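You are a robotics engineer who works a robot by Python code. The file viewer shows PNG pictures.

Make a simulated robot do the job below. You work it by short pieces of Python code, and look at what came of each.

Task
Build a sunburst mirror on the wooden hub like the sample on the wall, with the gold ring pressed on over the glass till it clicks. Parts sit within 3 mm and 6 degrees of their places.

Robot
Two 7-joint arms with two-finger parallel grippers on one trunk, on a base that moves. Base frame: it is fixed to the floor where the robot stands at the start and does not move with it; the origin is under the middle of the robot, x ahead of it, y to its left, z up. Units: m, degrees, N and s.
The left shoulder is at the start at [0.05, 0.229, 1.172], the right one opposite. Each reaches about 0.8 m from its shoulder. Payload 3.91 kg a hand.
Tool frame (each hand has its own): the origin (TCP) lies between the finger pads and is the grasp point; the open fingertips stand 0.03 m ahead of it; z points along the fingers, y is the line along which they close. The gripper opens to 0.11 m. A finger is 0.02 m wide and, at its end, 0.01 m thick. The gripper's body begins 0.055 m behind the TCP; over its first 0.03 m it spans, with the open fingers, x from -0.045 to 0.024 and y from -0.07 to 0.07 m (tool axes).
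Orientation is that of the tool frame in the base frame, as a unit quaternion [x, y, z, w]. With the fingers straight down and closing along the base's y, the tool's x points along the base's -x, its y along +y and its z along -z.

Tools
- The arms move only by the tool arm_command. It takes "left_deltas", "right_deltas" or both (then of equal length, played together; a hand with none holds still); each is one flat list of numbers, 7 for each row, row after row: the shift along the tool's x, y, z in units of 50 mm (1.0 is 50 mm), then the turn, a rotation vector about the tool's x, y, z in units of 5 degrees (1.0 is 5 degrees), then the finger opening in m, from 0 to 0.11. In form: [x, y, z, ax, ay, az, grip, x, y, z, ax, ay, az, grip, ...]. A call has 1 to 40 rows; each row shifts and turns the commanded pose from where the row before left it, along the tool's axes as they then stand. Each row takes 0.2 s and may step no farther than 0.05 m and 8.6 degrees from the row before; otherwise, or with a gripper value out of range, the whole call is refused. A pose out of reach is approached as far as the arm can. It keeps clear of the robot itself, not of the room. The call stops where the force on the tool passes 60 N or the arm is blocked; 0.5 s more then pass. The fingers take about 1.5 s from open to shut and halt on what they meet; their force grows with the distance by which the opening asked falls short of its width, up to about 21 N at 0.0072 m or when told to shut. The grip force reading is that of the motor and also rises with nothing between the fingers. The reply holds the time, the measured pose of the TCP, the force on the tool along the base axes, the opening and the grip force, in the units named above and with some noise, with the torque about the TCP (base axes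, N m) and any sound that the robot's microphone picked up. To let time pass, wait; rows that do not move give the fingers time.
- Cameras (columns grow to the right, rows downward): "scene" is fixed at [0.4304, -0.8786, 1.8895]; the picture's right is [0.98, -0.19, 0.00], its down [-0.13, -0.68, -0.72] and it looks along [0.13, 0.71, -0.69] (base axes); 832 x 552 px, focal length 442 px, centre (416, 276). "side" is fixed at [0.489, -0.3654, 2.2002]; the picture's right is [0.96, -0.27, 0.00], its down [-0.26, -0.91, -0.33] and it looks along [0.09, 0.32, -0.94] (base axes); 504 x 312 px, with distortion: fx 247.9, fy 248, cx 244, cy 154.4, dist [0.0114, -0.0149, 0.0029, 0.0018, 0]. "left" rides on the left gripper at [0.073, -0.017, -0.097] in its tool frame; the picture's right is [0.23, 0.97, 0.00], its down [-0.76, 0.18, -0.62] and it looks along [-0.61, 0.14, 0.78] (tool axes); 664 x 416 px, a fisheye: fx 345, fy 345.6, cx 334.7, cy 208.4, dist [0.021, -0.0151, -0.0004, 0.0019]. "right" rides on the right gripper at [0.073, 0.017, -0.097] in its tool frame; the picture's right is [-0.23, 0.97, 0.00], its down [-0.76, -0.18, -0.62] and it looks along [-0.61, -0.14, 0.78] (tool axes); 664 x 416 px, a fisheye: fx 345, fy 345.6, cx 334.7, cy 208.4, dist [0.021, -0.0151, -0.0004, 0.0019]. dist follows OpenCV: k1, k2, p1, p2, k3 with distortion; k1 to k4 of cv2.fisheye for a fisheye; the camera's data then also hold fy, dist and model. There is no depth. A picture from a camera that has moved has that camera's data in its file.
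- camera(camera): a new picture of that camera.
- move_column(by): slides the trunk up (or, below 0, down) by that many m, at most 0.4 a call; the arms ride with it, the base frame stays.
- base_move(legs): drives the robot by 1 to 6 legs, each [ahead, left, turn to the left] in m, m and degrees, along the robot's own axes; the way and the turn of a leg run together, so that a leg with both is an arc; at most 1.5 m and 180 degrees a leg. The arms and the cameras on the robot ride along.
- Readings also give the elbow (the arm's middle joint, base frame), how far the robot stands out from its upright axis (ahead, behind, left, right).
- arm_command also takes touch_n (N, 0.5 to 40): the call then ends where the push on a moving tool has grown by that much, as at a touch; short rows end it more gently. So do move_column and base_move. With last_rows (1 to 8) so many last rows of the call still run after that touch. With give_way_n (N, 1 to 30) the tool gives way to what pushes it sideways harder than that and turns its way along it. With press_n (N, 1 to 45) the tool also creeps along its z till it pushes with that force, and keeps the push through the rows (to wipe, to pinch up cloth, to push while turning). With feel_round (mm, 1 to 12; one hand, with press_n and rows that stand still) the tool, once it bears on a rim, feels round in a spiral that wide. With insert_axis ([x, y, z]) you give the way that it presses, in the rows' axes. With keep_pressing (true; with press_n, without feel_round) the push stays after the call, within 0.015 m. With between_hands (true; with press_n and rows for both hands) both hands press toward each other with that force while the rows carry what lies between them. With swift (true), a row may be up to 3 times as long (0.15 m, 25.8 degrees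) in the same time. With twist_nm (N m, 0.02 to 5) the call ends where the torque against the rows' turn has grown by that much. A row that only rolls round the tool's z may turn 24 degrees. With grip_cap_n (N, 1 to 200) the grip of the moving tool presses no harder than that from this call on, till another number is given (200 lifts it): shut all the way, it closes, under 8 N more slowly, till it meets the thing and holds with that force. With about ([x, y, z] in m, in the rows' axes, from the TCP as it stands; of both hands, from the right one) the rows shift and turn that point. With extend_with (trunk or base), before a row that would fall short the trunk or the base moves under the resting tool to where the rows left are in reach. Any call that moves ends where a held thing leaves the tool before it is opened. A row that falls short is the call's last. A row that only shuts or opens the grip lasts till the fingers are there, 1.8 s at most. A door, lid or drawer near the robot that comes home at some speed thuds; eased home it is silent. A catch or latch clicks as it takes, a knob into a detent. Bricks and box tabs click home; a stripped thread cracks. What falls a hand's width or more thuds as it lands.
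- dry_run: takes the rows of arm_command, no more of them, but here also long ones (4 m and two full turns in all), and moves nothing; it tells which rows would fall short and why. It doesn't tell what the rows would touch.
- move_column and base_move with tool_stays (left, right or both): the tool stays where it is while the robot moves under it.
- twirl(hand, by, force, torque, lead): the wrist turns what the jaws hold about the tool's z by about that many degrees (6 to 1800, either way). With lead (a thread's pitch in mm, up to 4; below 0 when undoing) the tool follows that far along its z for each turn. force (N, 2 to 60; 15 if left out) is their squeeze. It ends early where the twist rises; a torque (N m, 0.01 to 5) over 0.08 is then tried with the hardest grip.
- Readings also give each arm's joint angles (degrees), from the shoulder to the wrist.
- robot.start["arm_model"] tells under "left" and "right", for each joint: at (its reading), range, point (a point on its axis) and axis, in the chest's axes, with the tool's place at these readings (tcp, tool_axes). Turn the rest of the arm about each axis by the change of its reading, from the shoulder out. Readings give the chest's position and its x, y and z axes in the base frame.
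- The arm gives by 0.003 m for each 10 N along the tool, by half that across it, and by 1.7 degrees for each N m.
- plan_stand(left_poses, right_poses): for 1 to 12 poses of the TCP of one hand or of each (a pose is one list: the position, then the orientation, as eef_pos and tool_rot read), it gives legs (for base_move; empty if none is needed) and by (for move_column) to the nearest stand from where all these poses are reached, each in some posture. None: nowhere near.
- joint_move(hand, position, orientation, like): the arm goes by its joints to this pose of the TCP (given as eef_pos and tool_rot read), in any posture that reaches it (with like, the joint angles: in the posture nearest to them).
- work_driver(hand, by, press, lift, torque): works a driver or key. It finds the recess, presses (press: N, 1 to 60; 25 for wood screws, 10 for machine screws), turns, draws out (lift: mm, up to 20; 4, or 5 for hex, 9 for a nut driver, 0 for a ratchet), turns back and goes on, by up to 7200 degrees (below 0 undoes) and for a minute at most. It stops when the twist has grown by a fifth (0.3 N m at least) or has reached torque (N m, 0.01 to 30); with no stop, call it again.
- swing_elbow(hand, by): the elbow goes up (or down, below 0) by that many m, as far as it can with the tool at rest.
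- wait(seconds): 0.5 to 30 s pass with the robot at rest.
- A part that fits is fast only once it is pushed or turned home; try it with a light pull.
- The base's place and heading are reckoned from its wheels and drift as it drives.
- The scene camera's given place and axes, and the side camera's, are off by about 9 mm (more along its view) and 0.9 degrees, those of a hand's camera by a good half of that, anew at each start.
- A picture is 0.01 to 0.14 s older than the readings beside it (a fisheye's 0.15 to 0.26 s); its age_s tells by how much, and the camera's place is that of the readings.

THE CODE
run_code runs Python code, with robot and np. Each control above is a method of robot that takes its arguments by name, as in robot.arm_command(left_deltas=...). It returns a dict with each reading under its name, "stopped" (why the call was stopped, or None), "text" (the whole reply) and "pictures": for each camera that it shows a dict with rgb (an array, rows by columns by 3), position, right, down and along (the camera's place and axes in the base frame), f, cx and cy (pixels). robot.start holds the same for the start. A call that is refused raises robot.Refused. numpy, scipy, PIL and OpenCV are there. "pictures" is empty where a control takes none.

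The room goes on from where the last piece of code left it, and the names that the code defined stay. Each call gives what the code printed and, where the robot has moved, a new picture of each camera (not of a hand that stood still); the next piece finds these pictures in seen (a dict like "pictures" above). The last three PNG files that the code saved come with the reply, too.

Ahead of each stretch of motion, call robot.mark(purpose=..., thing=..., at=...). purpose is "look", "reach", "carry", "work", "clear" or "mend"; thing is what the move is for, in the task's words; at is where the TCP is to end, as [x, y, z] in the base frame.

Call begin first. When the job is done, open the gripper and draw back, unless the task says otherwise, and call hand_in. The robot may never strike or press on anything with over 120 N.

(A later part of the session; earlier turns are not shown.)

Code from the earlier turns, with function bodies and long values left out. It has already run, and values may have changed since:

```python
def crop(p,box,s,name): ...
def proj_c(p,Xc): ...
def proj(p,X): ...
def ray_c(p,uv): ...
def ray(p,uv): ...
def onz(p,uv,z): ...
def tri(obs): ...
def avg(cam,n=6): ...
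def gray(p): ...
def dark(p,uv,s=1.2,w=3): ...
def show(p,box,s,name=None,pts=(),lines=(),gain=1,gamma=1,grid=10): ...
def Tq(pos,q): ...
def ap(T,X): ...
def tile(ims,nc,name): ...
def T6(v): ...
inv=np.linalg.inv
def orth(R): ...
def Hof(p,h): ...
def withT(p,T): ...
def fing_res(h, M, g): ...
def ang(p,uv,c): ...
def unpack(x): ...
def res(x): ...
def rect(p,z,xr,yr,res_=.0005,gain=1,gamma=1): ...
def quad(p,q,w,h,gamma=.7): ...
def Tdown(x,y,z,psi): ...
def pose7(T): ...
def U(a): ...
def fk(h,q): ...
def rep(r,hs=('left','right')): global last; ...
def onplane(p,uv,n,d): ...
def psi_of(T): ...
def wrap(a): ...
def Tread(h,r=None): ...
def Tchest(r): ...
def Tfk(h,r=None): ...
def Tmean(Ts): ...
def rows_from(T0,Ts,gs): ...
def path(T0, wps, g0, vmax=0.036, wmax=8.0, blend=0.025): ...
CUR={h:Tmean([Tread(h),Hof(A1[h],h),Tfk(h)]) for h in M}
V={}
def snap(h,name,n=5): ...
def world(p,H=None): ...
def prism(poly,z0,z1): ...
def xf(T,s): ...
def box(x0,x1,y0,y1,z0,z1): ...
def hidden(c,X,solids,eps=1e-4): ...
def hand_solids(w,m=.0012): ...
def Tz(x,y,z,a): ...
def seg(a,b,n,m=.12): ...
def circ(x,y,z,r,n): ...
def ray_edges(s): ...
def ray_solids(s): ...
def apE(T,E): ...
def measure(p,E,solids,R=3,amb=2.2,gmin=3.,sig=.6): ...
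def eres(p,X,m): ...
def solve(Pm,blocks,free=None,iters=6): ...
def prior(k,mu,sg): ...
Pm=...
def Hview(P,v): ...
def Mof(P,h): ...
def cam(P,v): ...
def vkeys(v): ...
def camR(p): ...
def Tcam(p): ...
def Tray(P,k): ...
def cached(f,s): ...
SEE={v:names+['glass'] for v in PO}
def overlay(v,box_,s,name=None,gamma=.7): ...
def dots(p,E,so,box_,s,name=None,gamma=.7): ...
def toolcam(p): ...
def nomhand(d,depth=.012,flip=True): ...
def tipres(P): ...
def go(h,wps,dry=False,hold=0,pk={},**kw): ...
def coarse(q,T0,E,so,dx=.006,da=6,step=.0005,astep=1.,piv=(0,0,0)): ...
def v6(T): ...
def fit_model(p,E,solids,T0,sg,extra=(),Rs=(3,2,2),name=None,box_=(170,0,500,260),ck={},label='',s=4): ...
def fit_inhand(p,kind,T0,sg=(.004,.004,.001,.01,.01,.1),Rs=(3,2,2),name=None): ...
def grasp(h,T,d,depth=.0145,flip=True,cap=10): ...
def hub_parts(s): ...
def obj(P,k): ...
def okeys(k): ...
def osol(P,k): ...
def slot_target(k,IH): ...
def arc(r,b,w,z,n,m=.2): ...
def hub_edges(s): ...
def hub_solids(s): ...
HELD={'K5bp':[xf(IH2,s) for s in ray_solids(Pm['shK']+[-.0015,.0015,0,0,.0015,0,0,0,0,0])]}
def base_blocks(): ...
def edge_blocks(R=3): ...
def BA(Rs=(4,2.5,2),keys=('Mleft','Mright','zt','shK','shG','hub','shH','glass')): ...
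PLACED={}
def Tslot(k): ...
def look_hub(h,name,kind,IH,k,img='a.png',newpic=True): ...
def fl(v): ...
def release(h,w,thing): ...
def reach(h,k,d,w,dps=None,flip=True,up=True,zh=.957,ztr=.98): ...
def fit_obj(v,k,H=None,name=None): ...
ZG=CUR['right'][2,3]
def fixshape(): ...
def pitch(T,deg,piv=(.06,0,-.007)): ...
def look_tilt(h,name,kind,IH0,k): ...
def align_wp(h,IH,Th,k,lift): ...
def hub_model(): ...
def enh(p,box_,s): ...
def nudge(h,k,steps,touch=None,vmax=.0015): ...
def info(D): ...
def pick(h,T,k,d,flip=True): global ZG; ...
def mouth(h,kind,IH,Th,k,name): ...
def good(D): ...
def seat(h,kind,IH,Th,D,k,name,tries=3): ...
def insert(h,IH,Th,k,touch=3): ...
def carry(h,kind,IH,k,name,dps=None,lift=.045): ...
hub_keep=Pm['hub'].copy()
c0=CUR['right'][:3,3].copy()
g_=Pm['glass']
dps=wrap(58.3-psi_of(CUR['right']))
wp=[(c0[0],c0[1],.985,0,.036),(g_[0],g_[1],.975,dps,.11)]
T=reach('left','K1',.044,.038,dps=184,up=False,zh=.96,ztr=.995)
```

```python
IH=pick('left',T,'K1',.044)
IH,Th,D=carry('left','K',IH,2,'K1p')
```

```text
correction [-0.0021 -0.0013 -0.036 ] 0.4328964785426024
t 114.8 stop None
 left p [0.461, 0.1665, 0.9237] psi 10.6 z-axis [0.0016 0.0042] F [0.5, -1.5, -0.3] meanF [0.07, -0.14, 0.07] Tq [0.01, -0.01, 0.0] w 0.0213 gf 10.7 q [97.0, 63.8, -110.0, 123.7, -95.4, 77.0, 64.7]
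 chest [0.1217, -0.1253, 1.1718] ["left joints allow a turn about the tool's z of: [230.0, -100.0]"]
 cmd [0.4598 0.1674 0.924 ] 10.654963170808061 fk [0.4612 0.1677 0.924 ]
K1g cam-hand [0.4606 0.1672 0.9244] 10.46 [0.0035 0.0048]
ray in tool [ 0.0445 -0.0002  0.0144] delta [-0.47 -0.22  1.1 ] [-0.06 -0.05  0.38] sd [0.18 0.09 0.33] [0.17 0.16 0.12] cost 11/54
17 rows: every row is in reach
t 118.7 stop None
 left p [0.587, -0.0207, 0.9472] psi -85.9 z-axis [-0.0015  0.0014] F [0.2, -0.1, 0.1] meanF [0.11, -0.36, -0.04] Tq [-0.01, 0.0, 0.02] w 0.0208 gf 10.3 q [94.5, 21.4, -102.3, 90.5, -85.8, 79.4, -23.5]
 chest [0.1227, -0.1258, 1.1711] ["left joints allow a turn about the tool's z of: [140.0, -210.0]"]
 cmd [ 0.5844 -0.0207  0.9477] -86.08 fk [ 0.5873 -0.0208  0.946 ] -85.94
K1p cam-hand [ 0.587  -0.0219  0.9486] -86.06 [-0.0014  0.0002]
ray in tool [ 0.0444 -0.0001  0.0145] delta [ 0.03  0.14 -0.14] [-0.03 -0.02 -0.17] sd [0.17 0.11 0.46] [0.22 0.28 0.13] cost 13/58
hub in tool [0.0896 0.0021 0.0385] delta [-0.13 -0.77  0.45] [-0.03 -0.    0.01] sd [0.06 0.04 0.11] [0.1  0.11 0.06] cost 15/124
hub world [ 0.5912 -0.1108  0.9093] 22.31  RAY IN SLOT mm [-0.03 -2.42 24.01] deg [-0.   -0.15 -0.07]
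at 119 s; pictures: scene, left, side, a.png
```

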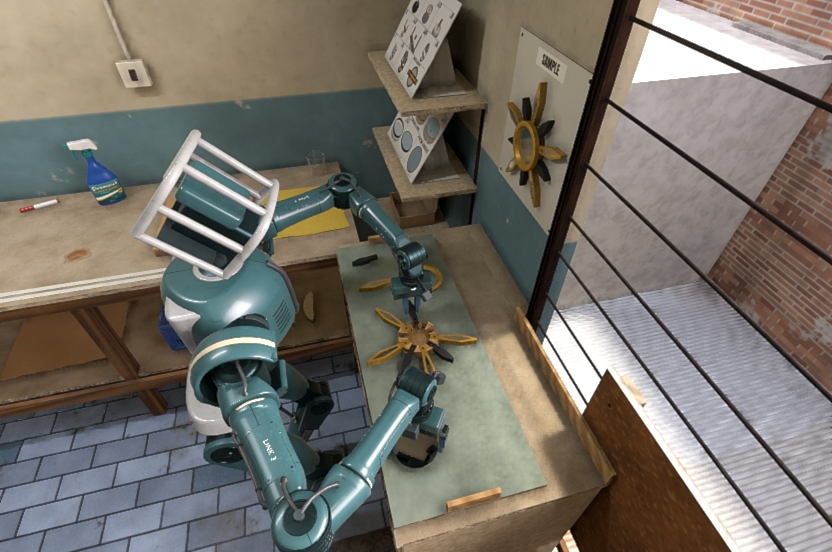

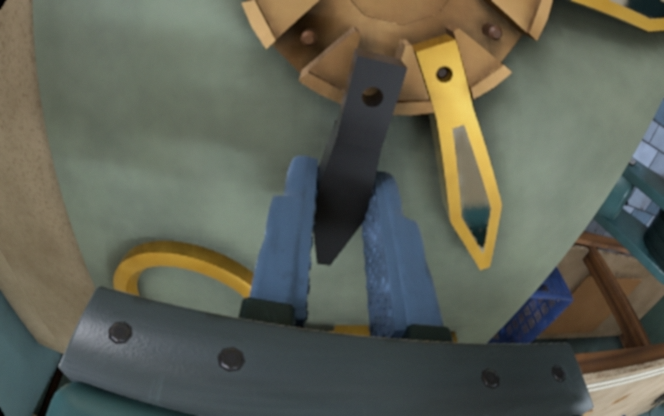

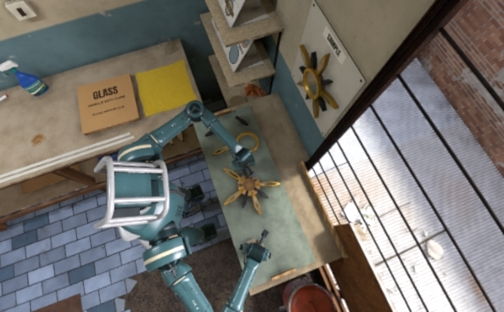

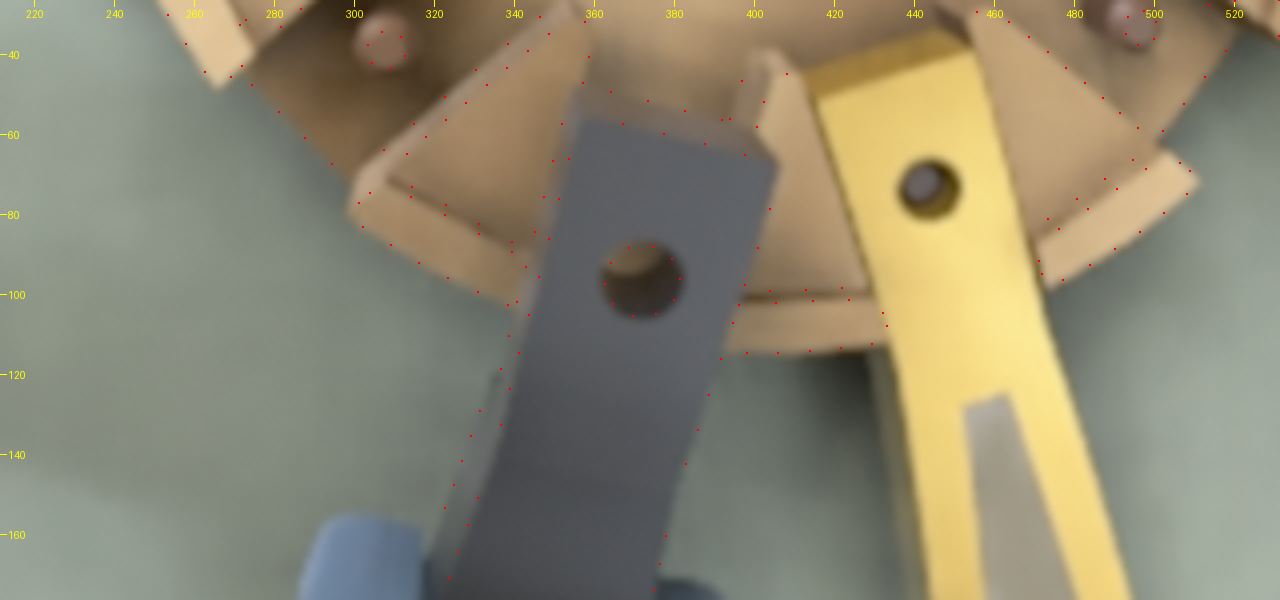

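```python
def look_in(h,name,kind,IH,k):
    # after seating: compare with the pose held before, without refitting the ray
    p=snap(h,name); H=Tmean([p['Hc'],p['Hr']]); E,So=hub_model()
    HELD[name]=[xf(IH,s) for s in ray_solids(Pm['sh'+kind]+[-.001,.001,0,0,.001,0,0,0,0,0])]
    Th=fit_model(p,E,So,inv(H)@Tz(*Pm['hub']),(.004,.004,.0008,.002,.002,.02),extra=HELD[name],ck=dict(da=2,dx=.004),label='hub')
    D=inv(Th@Tslot(k))@IH; W=H@Th; print('hub world',W[:3,3],'%.2f'%psi_of(W),'ray if unmoved in fingers',np.round(D[:3,3]*1000,2))
    q=toolcam(p); c=proj(q,IH[:3,3]).astype(int); y0=max(0,c[1]-70)
    dots(q,apE(IH,ray_edges(Pm['sh'+kind])),[xf(Th,s) for s in So]+[xf(IH,s) for s in ray_solids(Pm['sh'+kind])]+hand_solids(p['w']),(c[0]-160,y0,c[0]+160,y0+250),4,'a.png')
    return IH,Th,D
def seat(h,kind,IH,Th,D,k,name,tries=3):
    for i in range(tries):
        if good(D) and D[2,3]<.0178: break
        assert np.abs(D[:2,3]).max()<.005 and .0145<D[2,3]<.029
        IH,Th,D=mouth(h,kind,IH,Th,k,name+'m%d'%i); info(D)
    assert good(D)
    r=insert(h,IH,Th,k)
    return look_in(h,name+'i',kind,IH,k)
IH,Th,D=seat('left','K',IH,Th,D,2,'K1')
```

```text
shift [-2.44 -0.45 -7.71] 0.07
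t 120.0 stop None
 left p [0.5824, -0.0206, 0.9398] psi -85.9 z-axis [-0.0015  0.0014] F [0.4, -0.1, -0.6] meanF [-0.04, 0.2, -0.14] Tq [0.03, 0.03, 0.02] w 0.0208 gf 10.1 q [93.8, 21.4, -102.7, 91.0, -86.5, 78.8, -22.9]
 chest [0.1227, -0.1257, 1.1711] ["left joints allow a turn about the tool's z of: [140.0, -190.0]"]
 cmd [ 0.5819 -0.0211  0.94  ] -86.02 fk [ 0.5842 -0.0214  0.9385] -85.93
K1m0 cam-hand [ 0.5833 -0.0207  0.9405] -85.90 [-0.0023 -0.0001]
ray in tool [ 0.0446 -0.0002  0.0144] delta [-0.19 -0.1   0.15] [-0.04  0.    0.1 ] sd [0.16 0.09 0.44] [0.21 0.27 0.12] cost 14/56
hub in tool [ 0.0891 -0.0008  0.0312] delta [-0.74  0.94  0.03] [-0.    0.03 -0.03] sd [0.05 0.04 0.1 ] [0.1  0.1  0.05] cost 22/140
hub world [ 0.59   -0.1094  0.9089] 22.27  RAY IN SLOT mm [-0.69  0.45 16.82] deg [-0.06 -0.12  0.16]
  hole bottom [-0.67  0.44  5.02] at lip [10.33  0.47  5.04] butt [-12.67   0.41   5.  ] tip bottom [119.34   0.77  -0.42]
shift [ 0.55  0.43 -0.52] -0.16
t 120.9 stop None
 left p [0.5825, -0.0205, 0.9403] psi -85.9 z-axis [-0.0015  0.0014] F [0.2, 0.1, -0.4] meanF [0.03, -0.34, 0.1] Tq [-0.01, -0.01, 0.01] w 0.0208 gf 9.7 q [93.8, 21.5, -102.7, 91.0, -86.6, 78.8, -23.0]
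 chest [0.1227, -0.1258, 1.1711] ["left joints allow a turn about the tool's z of: [140.0, -190.0]"]
 cmd [ 0.5825 -0.0207  0.9395] -86.18 fk [ 0.5847 -0.0206  0.9385] -85.95
K1m1 cam-hand [ 0.5832 -0.0203  0.9419] -85.94 [-0.0012  0.0012]
ray in tool [ 0.0446 -0.0001  0.0145] delta [ 0.08  0.11 -0.15] [ 0.05 -0.08 -0.1 ] sd [0.17 0.09 0.46] [0.21 0.28 0.12] cost 15/56
hub in tool [ 0.0901 -0.0003  0.0306] delta [-1.47  0.37  1.46] [ 0.01  0.02 -0.02] sd [0.05 0.04 0.1 ] [0.1  0.1  0.06] cost 28/133
hub world [ 0.5895 -0.1102  0.9104] 22.28  RAY IN SLOT mm [ 0.44  0.04 16.14] deg [-0.03 -0.22  0.03]
  hole bottom [0.49 0.04 4.34] at lip [11.49  0.04  4.38] butt [-11.51   0.03   4.29] tip bottom [120.51   0.1   -0.91]
shift [ 0.12 -0.74  0.16] -0.03
t 121.8 stop None
 left p [0.5836, -0.0213, 0.939] psi -86.4 z-axis [-0.0028 -0.0001] F [-0.4, 0.9, 0.1] meanF [-0.32, -0.28, -0.53] Tq [-0.02, -0.03, -0.02] w 0.0208 gf 10.4 q [93.7, 21.3, -102.7, 90.7, -86.5, 78.8, -23.5]
 chest [0.1227, -0.1258, 1.1711] ["left joints allow a turn about the tool's z of: [140.0, -190.0]"]
 cmd [ 0.5826 -0.0214  0.9396] -86.21 fk [ 0.5851 -0.0214  0.9378] -86.33
K1m2 cam-hand [ 0.5854 -0.0212  0.941 ] -86.44 [-0.0002  0.0029]
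ray in tool [ 0.0445 -0.      0.0146] delta [ 0.01  0.02 -0.09] [ 0.06 -0.06 -0.03] sd [0.17 0.1  0.47] [0.22 0.28 0.12] cost 16/57
hub in tool [ 0.0888 -0.0004  0.0305] delta [-0.43  0.42  0.51] [-0.01 -0.03  0.  ] sd [0.05 0.03 0.09] [0.1  0.1  0.05] cost 20/136
hub world [ 0.5904 -0.1098  0.9094] 22.30  RAY IN SLOT mm [-0.89 -0.2  15.89] deg [ 0.08 -0.29 -0.51]
  hole bottom [-0.83 -0.18  4.09] at lip [10.17 -0.28  4.14] butt [-12.83  -0.08   4.03] tip bottom [119.19  -1.24  -1.01]
Traceback (most recent call last):
  File "code53", line 19, in <module>
    IH,Th,D=seat('left','K',IH,Th,D,2,'K1')
            ~~~~^^^^^^^^^^^^^^^^^^^^^^^^^^^
  File "code53", line 16, in seat
    assert good(D)
           ~~~~^^^
AssertionError
at 122 s; pictures: scene, left, side, a.png
```

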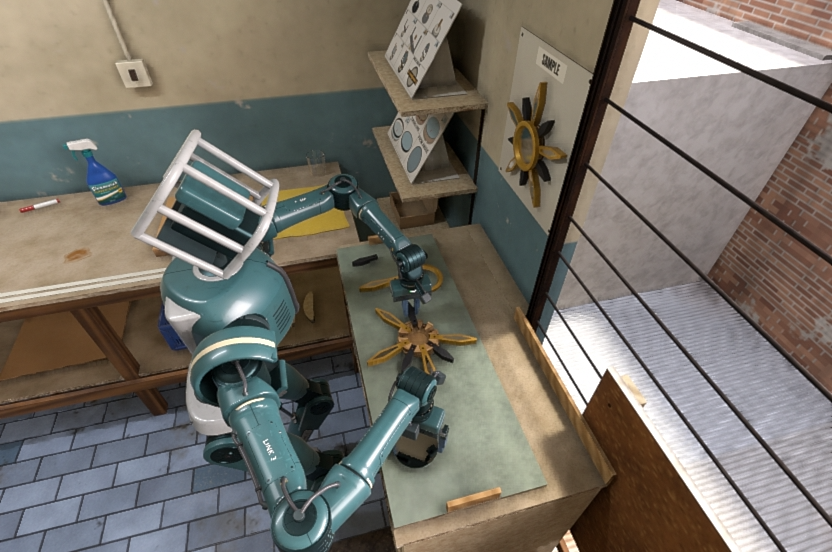

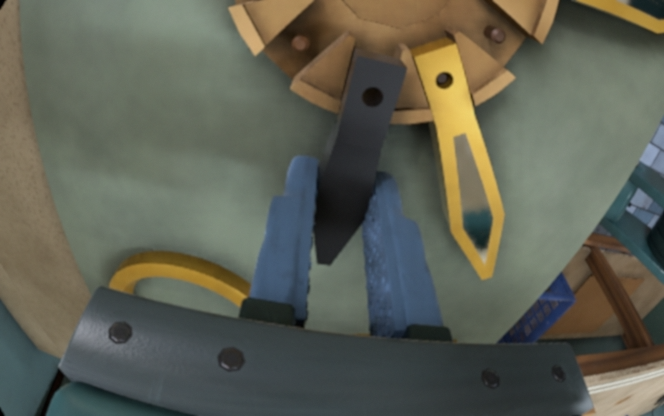

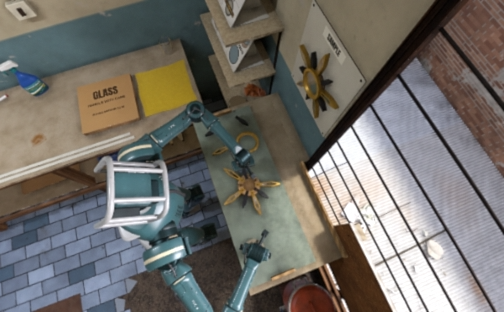

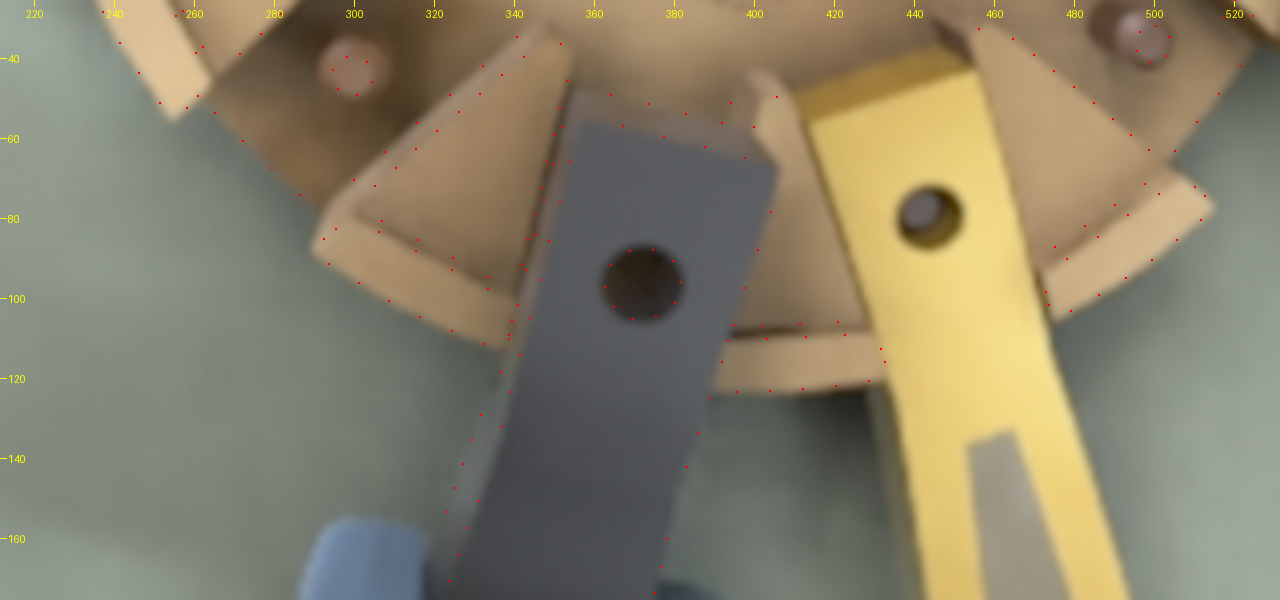

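```python
def insert(h,IH,Th,k,touch=3,gain=.6):
    tp,dps=align_wp(h,IH,Th,k,0); c0=CUR[h][:3,3].copy(); z0=c0[2]; dps*=gain; tp[:2]=c0[:2]+gain*(tp[:2]-c0[:2]); ps=psi_of(CUR[h])+dps
    wp=[(tp[0],tp[1],z0-.0005,dps,0),(tp[0],tp[1],tp[2]-.0012,dps,0)]
    r=go(h,wp,hold=2,pk=dict(vmax=.004,blend=.001),touch_n=touch)
    if r['stopped']: CUR[h]=Tdown(tp[0],tp[1],(Tread(h)[2,3]+Tfk(h)[2,3])/2,ps)
    return r
def good(D):
    a=ap(D,[.011,0,-.0118]);b=ap(D,[-.012,0,-.0118]);c=ap(D,[0,0,-.0118])
    return abs(a[1])<.00035 and abs(b[1])<.0005 and -.0011<c[0]<.0005
r=insert('left',IH,Th,2); IH,Th,D=look_in('left','K1i','K',IH,2)
```

```text
shift [ -2.44  -0.45 -24.01] 0.07
t 123.5 stop stopped in row 6 (left hand): the force on the tool changed by as much as was asked; the commanded pose now lies on the row's line, as far along as the tool got
 left p [0.583, -0.0213, 0.931] psi -86.4 z-axis [-0.0028 -0.0001] F [-0.5, 0.0, 0.0] meanF None Tq [0.0, 0.01, 0.03] w 0.0212 gf 10.4 q [92.8, 21.2, -103.2, 90.8, -87.5, 78.0, -23.1]
 chest [0.1226, -0.1258, 1.171] ["left joints allow a turn about the tool's z of: [140.0, -190.0]", "stopped in row 6 (left hand): the force on the tool changed by as much as was asked; the commanded pose now lies on the row's line, as far along as the tool got"]
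 cmd [ 0.5811 -0.0217  0.9144] -86.17 fk [ 0.5838 -0.0217  0.9285] -86.31
K1i cam-hand [ 0.5834 -0.0224  0.9298] -86.40 [-0.0011  0.0009]
hub in tool [ 0.0883 -0.002   0.0202] delta [-0.15  0.23  1.26] [-0.    0.   -0.03] sd [0.04 0.03 0.08] [0.1  0.09 0.05] cost 23/149
hub world [ 0.5908 -0.1098  0.9102] 22.27 ray if unmoved in fingers [-1.23  1.42  5.66]
at 124 s; pictures: scene, left, side, a.png
```

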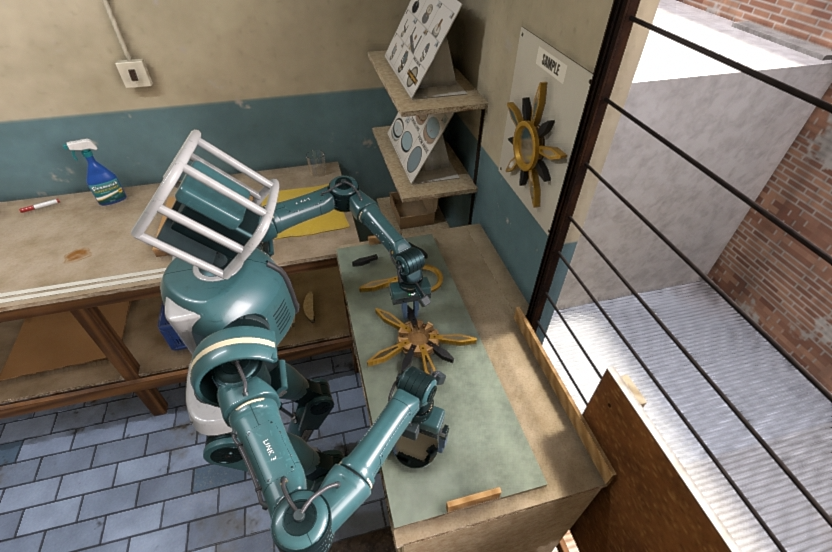

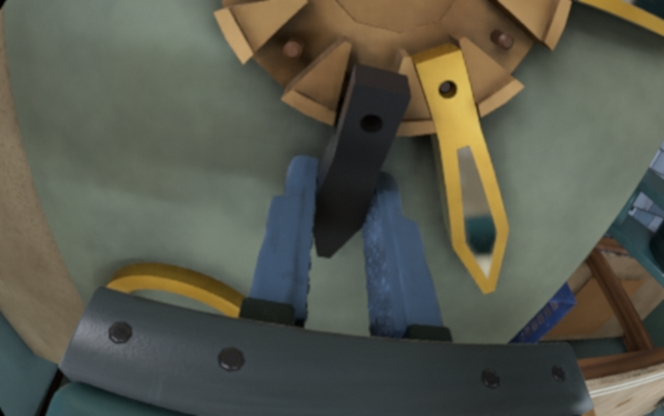

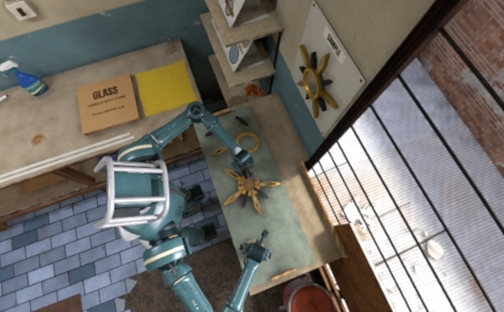

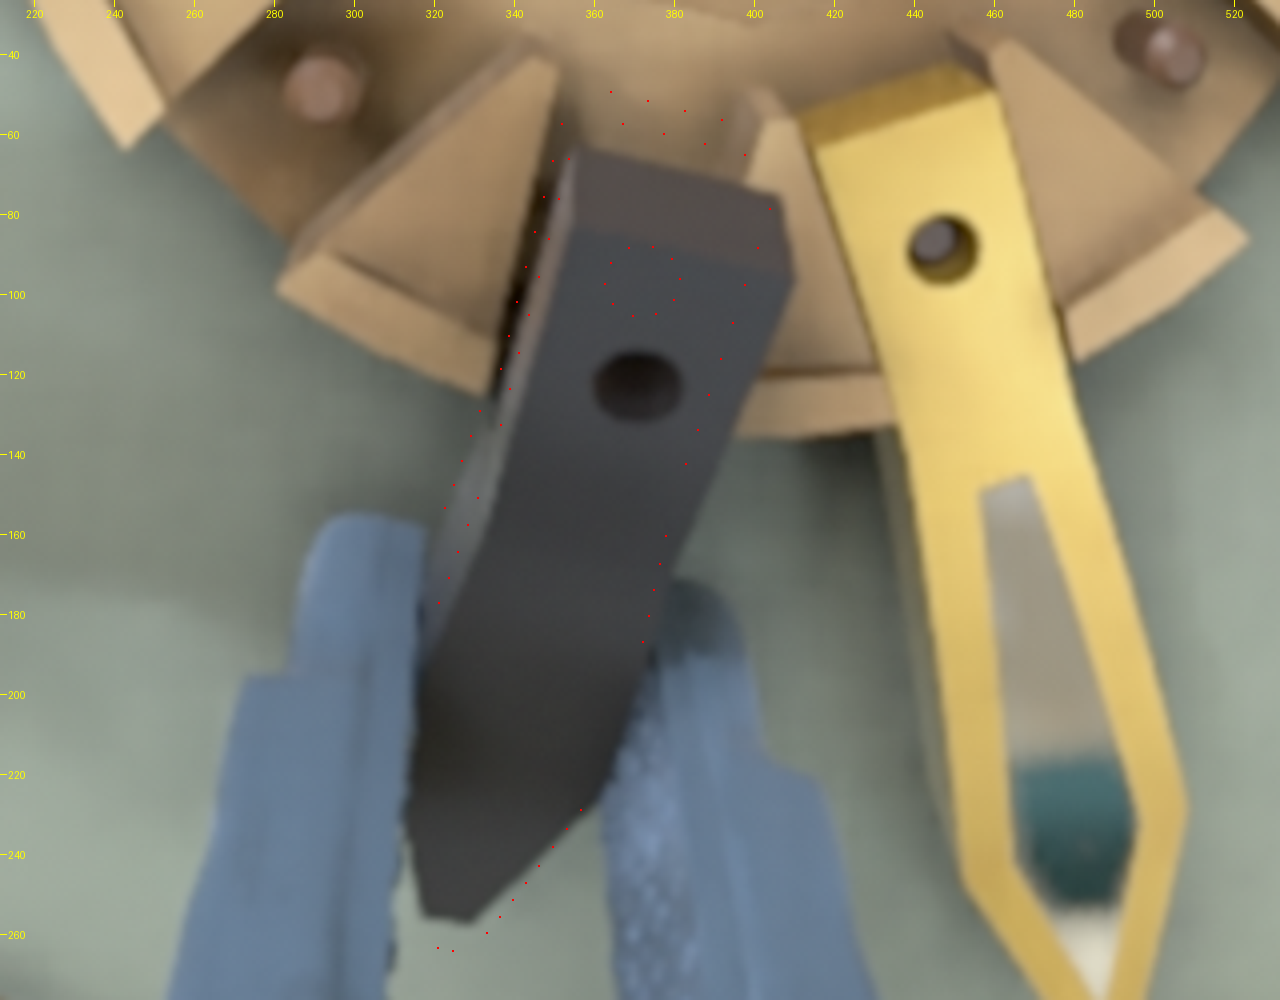

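```python
IH0=IH.copy(); p=V['K1i']; q=toolcam(p)
for deg in (10,12,14):
    T0=pitch(IH0,deg,(.048,0,-.012)); print(proj(q,T0[:3,3]))
    T=fit_model(p,ray_edges(Pm['shK']),ray_solids(Pm['shK']),T0,(.003,.003,.003,.01,.05,.05),ck=dict(piv=(.04,0,0),dx=.003,da=3),label='ray',name='a.png' if deg==12 else None)
    D=inv(Th@Tslot(2))@T; print('  in slot',D[:3,3]*1000,np.degrees(v6(D)[3:])); info(D); print(ap(D,[.0777,0,-.0175]))
    if deg==12: IH=T
```

```text
[372.3269 114.8612]
ray in tool [ 0.0405 -0.0004  0.0026] delta [ 0.46 -0.38  3.88] [-0.34  3.44  0.55] sd [0.2  0.08 0.36] [0.31 0.22 0.13] cost 15/65
  in slot [ 2.6843  1.0074 17.5657] [-0.2323 13.3307  0.1495]
  hole bottom [-0.04  0.96  6.08] at lip [10.67  0.98  3.55] butt [-11.71   0.93   8.85] tip bottom [115.42   1.19 -27.13]
[ 0.0743  0.0011 -0.0174]
[372.1581 119.1096]
ray in tool [ 0.0405 -0.0004  0.0026] delta [-0.08 -0.39  2.25] [-0.34  1.46  0.55] sd [0.21 0.08 0.35] [0.31 0.22 0.13] cost 13/65
  in slot [ 2.6739  1.     17.6068] [-0.2221 13.3538  0.152 ]
  hole bottom [-0.05  0.95  6.13] at lip [10.65  0.98  3.59] butt [-11.73   0.92   8.9 ] tip bottom [115.39   1.19 -27.14]
[ 0.0742  0.0011 -0.0174]
[371.9238 123.5801]
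ray in tool [ 0.0405 -0.0004  0.0026] delta [-0.57 -0.4   0.6 ] [-0.34 -0.52  0.55] sd [0.22 0.08 0.34] [0.31 0.22 0.13] cost 12/66
  in slot [ 2.664   0.9929 17.6467] [-0.2124 13.3771  0.155 ]
  hole bottom [-0.07  0.95  6.17] at lip [10.64  0.97  3.62] butt [-11.74   0.92   8.94] tip bottom [115.36   1.19 -27.14]
[ 0.0742  0.0011 -0.0174]
at 124 s; pictures: a.png
```

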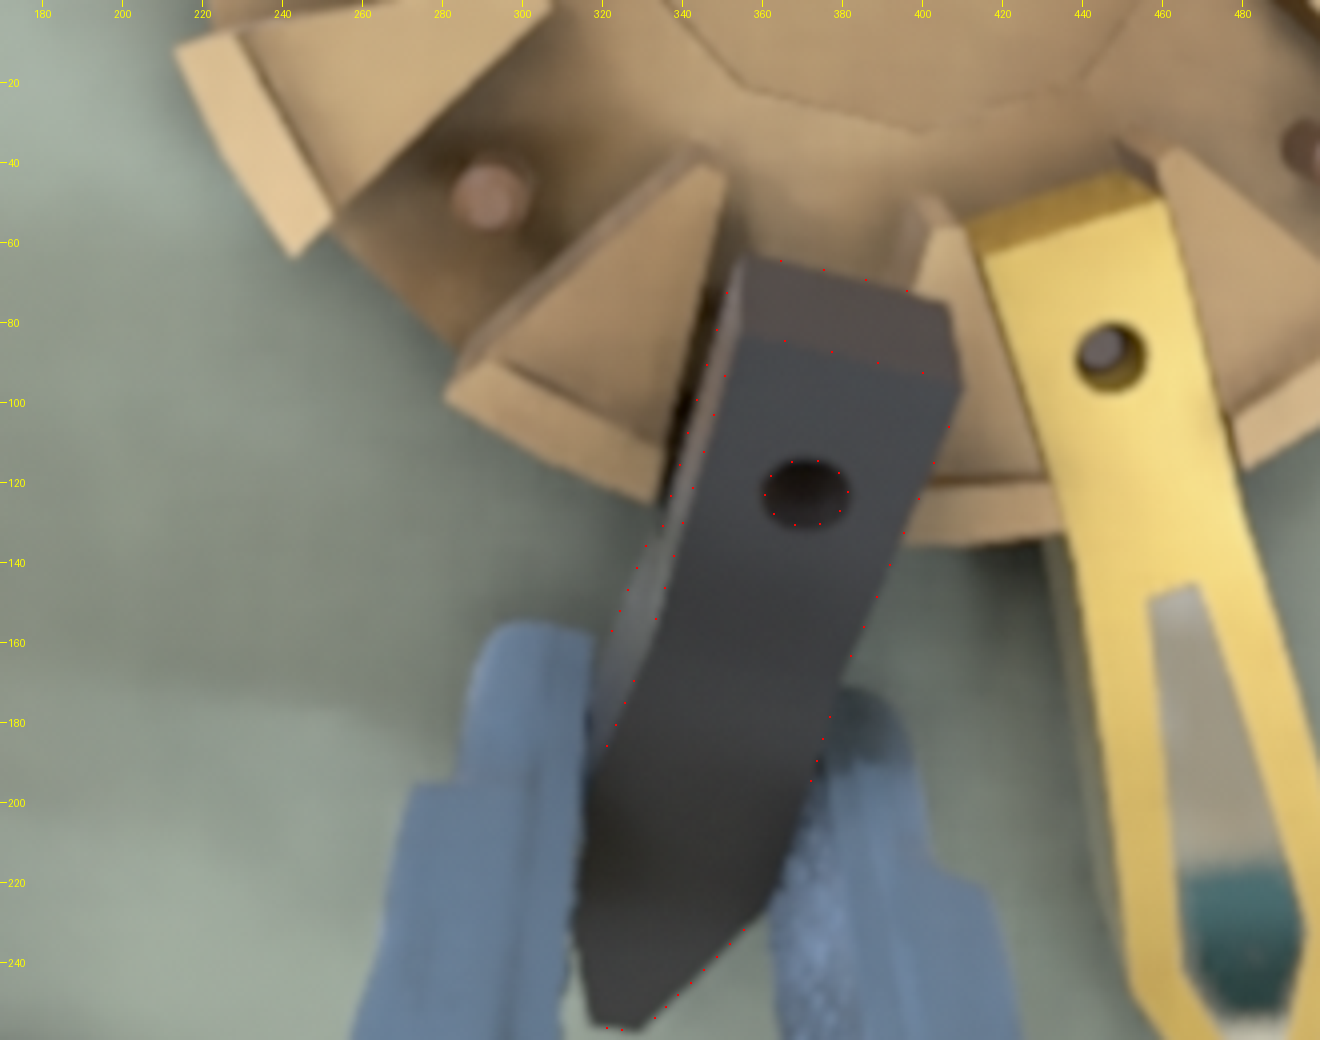

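```python
CUR['left'][2,3]=.9293
robot.mark(purpose='mend',thing='black ray',at=fl([CUR['left'][0,3],CUR['left'][1,3],ZG]))
r=nudge('left',2,[(.4,-.85,.5)])
IH,Th,D=look_tilt('left','K1i2','K',IH,2); info(D)
```

```text
t 124.6 stop None
 left p [0.5839, -0.022, 0.9311] psi -86.4 z-axis [-0.0028 -0.0001] F [-0.1, 0.2, 0.3] meanF [-0.1, 0.21, -0.3] Tq [-0.01, -0.01, -0.01] w 0.0212 gf 10.1 q [92.8, 21.2, -103.1, 90.6, -87.4, 78.1, -23.4]
 chest [0.1227, -0.1257, 1.1711] ["left joints allow a turn about the tool's z of: [140.0, -190.0]"]
 cmd [ 0.582  -0.0212  0.9298] -86.17 fk [ 0.5846 -0.0213  0.9291] -86.40
K1i2 cam-hand [ 0.5837 -0.0216  0.9309] -86.48 [-0.0027  0.0001]
ray in tool [ 0.0405 -0.0004  0.0028] delta [ 0.13  0.07 -0.22] [ 0.14 -0.09 -0.03] sd [0.23 0.08 0.36] [0.25 0.22 0.13] cost 12/64
ray in tool [ 0.0405 -0.0004  0.0028] delta [-0. -0.  0.] [ 0.05  0.   -0.  ] sd [0.21 0.07 0.31] [0.2  0.2  0.13] cost 12/64
hub in tool [ 0.0891 -0.0009  0.0216] delta [-1.04 -0.31  0.44] [-0.01  0.05 -0.11] sd [0.04 0.03 0.08] [0.1  0.09 0.05] cost 22/148
hub world [ 0.5902 -0.1107  0.9093] 22.19  RAY IN SLOT mm [ 3.56 -0.07 18.81] deg [-0.03 13.27  0.15]
  hole bottom [ 0.85 -0.08  7.33] at lip [11.56 -0.05  4.8 ] butt [-10.82  -0.11  10.08] tip bottom [116.34   0.21 -25.76]
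at 125 s; pictures: scene, side, a.png
```

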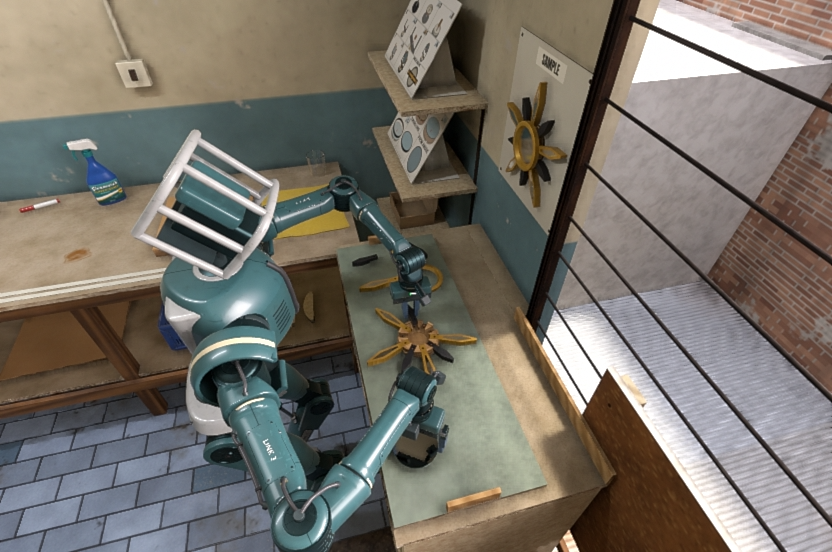

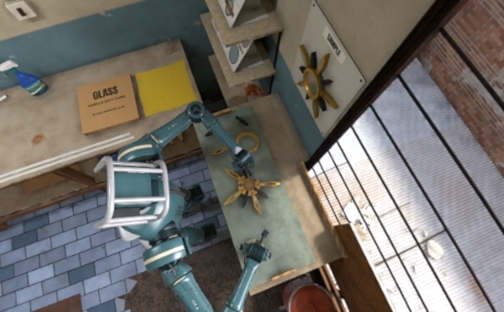

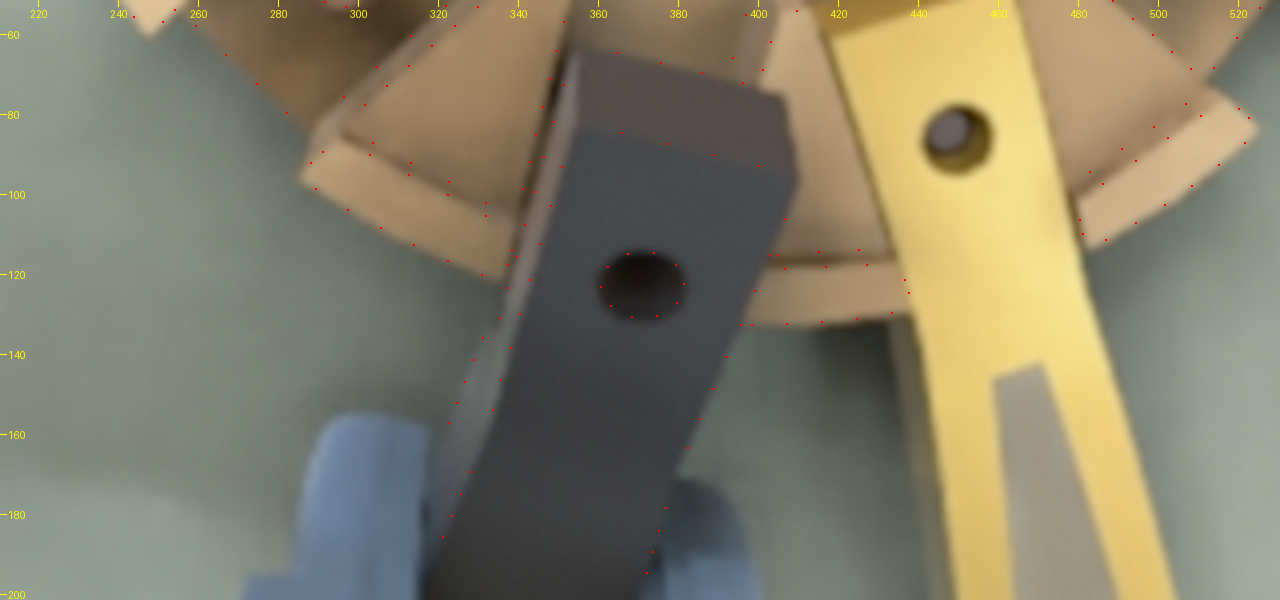

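```python
r=nudge('left',2,[(0,0,-7.8)],touch=8,vmax=.0015)
IH,Th,D=look_in('left','K1i3','K',IH0,2)
```

```text
t 126.8 stop None
 left p [0.5848, -0.0218, 0.9259] psi -86.4 z-axis [0.0057 0.0002] F [-0.2, -1.6, 6.0] meanF [0.35, -1.44, 5.77] Tq [0.03, 0.01, -0.02] w 0.0212 gf 10.2 q [92.3, 21.1, -103.4, 90.6, -88.1, 77.4, -23.2]
 chest [0.1224, -0.126, 1.1711] ["left joints allow a turn about the tool's z of: [140.0, -190.0]"]
 cmd [ 0.582  -0.0212  0.922 ] -86.17 fk [ 0.5846 -0.0223  0.924 ] -86.43
K1i3 cam-hand [ 0.5852 -0.0226  0.9267] -86.39 [0.0043 0.0004]
hub in tool [ 0.0881 -0.0013  0.0164] delta [ 0.86 -0.34  1.05] [ 0.01  0.03 -0.02] sd [0.04 0.03 0.08] [0.1  0.09 0.05] cost 28/156
hub world [ 0.5919 -0.11    0.91  ] 22.28 ray if unmoved in fingers [-1.47  0.72  1.82]
at 127 s; pictures: scene, left, side, a.png
```

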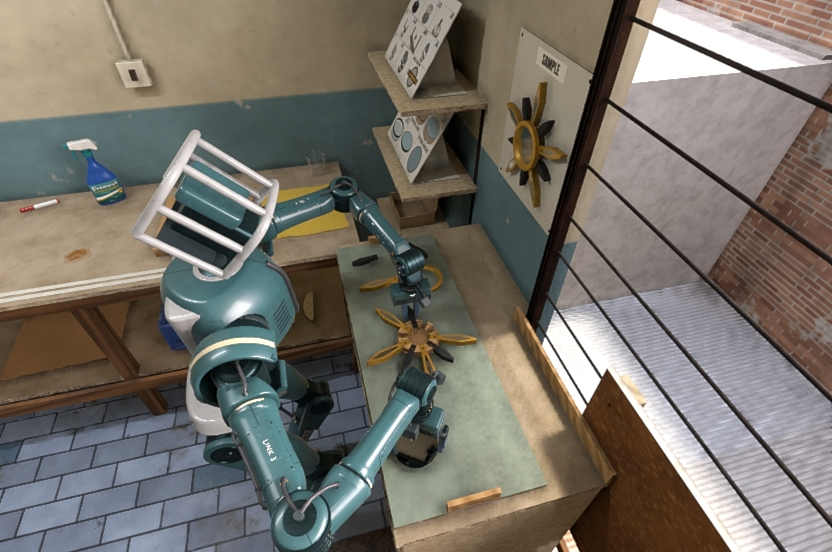

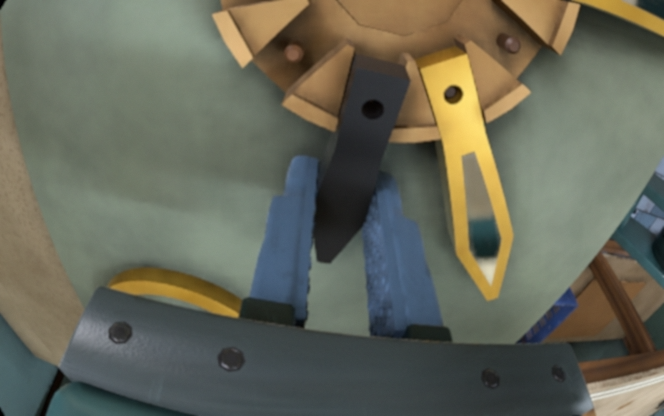

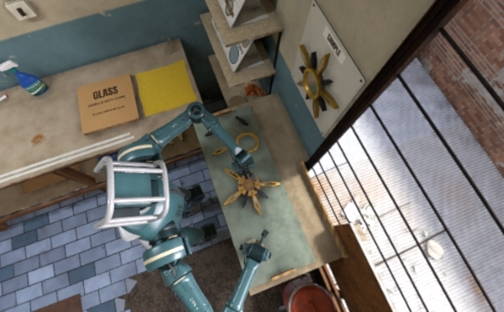

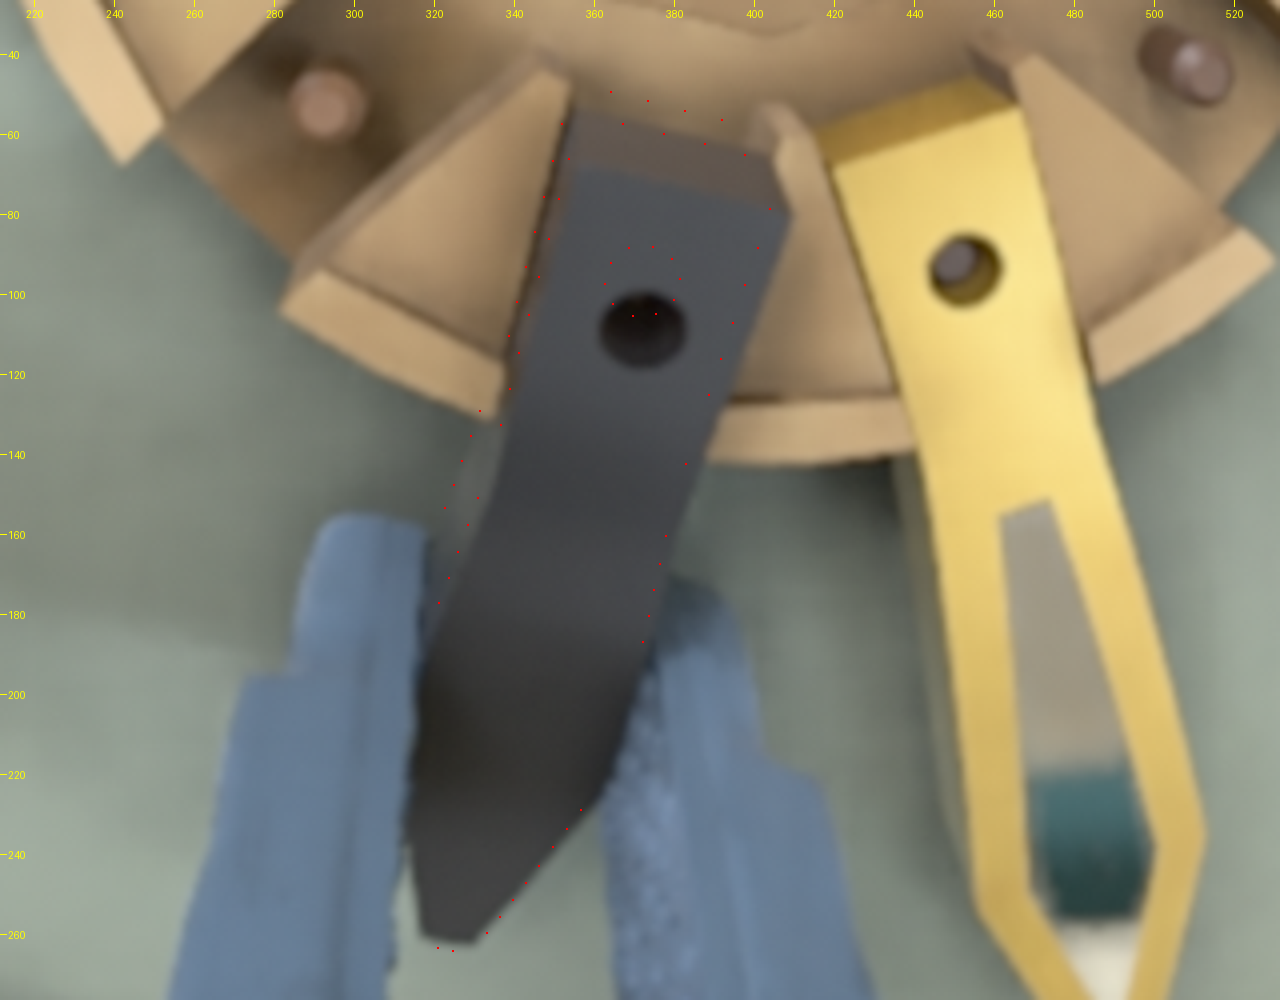

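```python
p=V['K1i3']; q=toolcam(p)
for deg in (5,7):
    T0=pitch(IH0,deg,(.048,0,-.012)); print(proj(q,T0[:3,3]))
    T=fit_model(p,ray_edges(Pm['shK']),ray_solids(Pm['shK']),T0,(.003,.003,.003,.01,.05,.05),ck=dict(piv=(.04,0,0),dx=.003,da=3),label='ray')
    D=inv(Th@Tslot(2))@T; print('  in slot',D[:3,3]*1000,np.degrees(v6(D)[3:])); info(D); print(ap(D,[.0777,0,-.0175]))
IH=T
# the seated neighbour as a check of the scale
Tn=fit_model(p,ray_edges(Pm['shG']),ray_solids(Pm['shG']),Th@Tslot(3),(.003,.003,.003,.003,.003,.05),extra=[xf(Th,s) for s in hub_solids(Pm['shH'])],ck=dict(dx=.001,da=2),label='nb',name='a.png',box_=(330,0,560,310))
print((inv(Th@Tslot(3))@Tn)[:3,3]*1000)
```

```text
[372.4762 105.2367]
ray in tool [ 0.0437 -0.0009  0.0055] delta [-0.9  -0.8   4.82] [-0.94  2.49  0.68] sd [0.23 0.12 0.5 ] [0.41 0.28 0.13] cost 30/51
  in slot [-0.7313 -0.014  10.8416] [-1.2942  7.4296  0.2573]
  hole bottom [-2.26 -0.28 -0.86] at lip [ 8.65 -0.25 -2.28] butt [-14.16  -0.32   0.7 ] tip bottom [116.    -0.05 -22.03]
[ 0.0741 -0.0002 -0.0166]
[372.462  108.9141]
ray in tool [ 0.0438 -0.001   0.0052] delta [-1.63 -0.89  3.45] [-0.76  0.67  0.72] sd [0.25 0.12 0.5 ] [0.41 0.28 0.12] cost 31/53
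  in slot [-0.8675 -0.1061 11.2092] [-1.0966  7.6161  0.3055]
  hole bottom [-2.43 -0.34 -0.48] at lip [ 8.47 -0.29 -1.94] butt [-14.32  -0.38   1.11] tip bottom [115.75   0.04 -22.04]
[ 0.0738 -0.0001 -0.0164]
nb in tool [0.052  0.0259 0.0165] delta [ 0.06  0.34 -0.31] [-0.03 -0.12 -0.45] sd [0.14 0.07 0.32] [0.16 0.13 0.05] cost 17/81
[ 0.0582  0.341  -0.3121]
at 127 s; pictures: a.png
```

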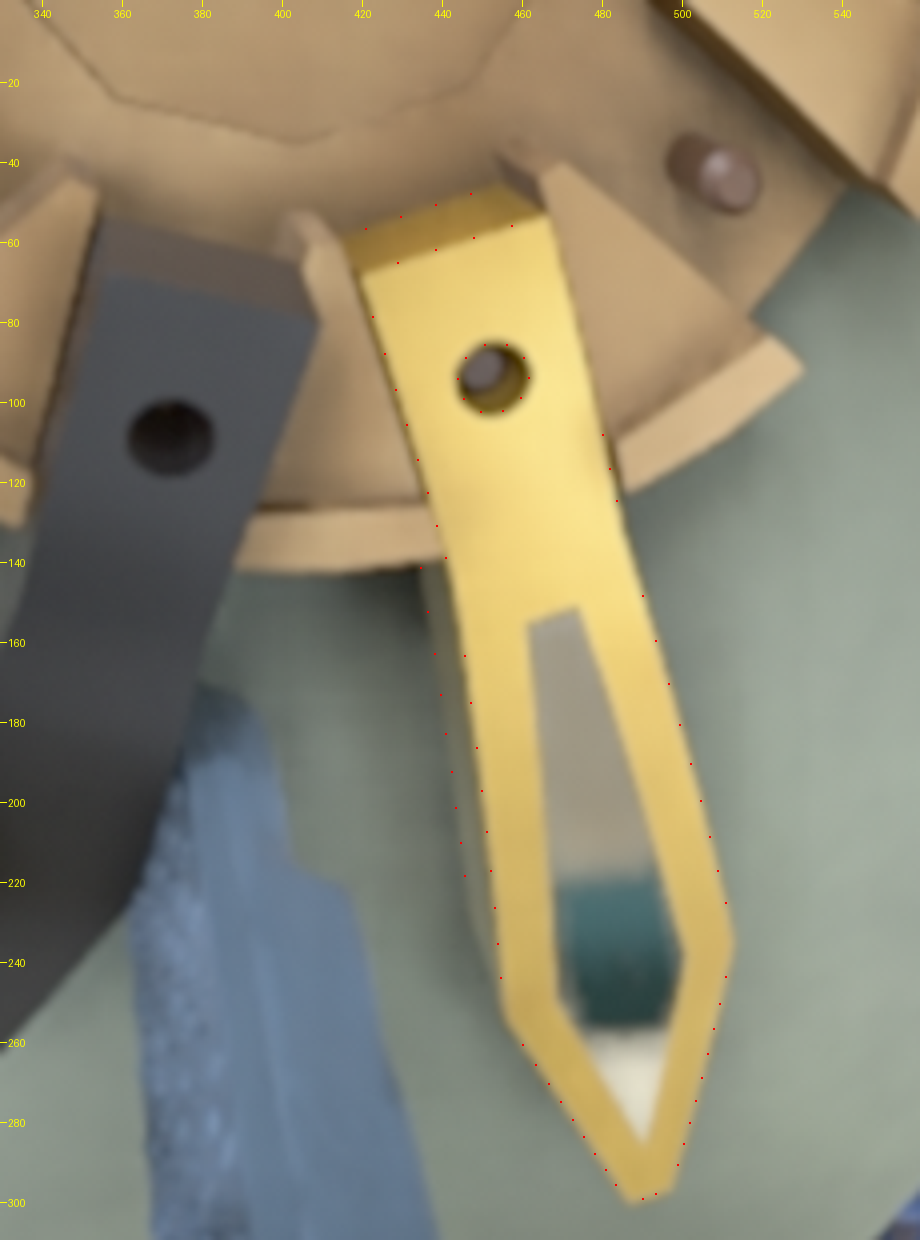

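```python
r=nudge('left',2,[(.3,0,2.6),(1.1,0,3.0)],vmax=.003)
IH,Th,D=look_tilt('left','K1i4','K',IH,2); info(D); print(ap(D,[.0777,0,-.0175]))
```

```text
t 128.1 stop None
 left p [0.5835, -0.0207, 0.9246] psi -86.4 z-axis [-0.0029  0.0027] F [-1.6, 0.3, 0.0] meanF [-0.19, 0.07, 0.65] Tq [-0.01, 0.0, 0.02] w 0.0212 gf 9.9 q [92.3, 21.4, -103.4, 90.7, -87.9, 77.6, -23.4]
 chest [0.1227, -0.1258, 1.1711] ["left joints allow a turn about the tool's z of: [140.0, -190.0]"]
 cmd [ 0.5819 -0.0201  0.925 ] -86.17 fk [ 0.5841 -0.0199  0.9238] -86.39
K1i4 cam-hand [ 0.5832 -0.0203  0.9262] -86.35 [-0.0007 -0.0004]
ray in tool [ 0.0435 -0.0006  0.0065] delta [ 0.53  0.32 -1.23] [-0.12 -0.67 -0.13] sd [0.27 0.12 0.52] [0.3  0.29 0.13] cost 23/55
ray in tool [ 0.0435 -0.0006  0.0065] delta [ 0.02  0.01 -0.05] [-0.05 -0.03 -0.  ] sd [0.21 0.1  0.39] [0.21 0.23 0.12] cost 23/55
hub in tool [ 0.0901 -0.0013  0.0162] delta [-0.74 -0.03  0.22] [-0.01  0.03  0.32] sd [0.05 0.03 0.08] [0.1  0.1  0.05] cost 14/140
hub world [ 0.5903 -0.1103  0.9091] 22.62  RAY IN SLOT mm [ 1.54 -0.14  9.72] deg [-0.87  6.82 -0.15]
  hole bottom [ 0.14 -0.31 -2.  ] at lip [11.06 -0.35 -3.3 ] butt [-11.78  -0.27  -0.58] tip bottom [118.61  -0.82 -21.9 ]
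[ 0.0766 -0.0007 -0.0169]
at 128 s; pictures: scene, side, a.png
```

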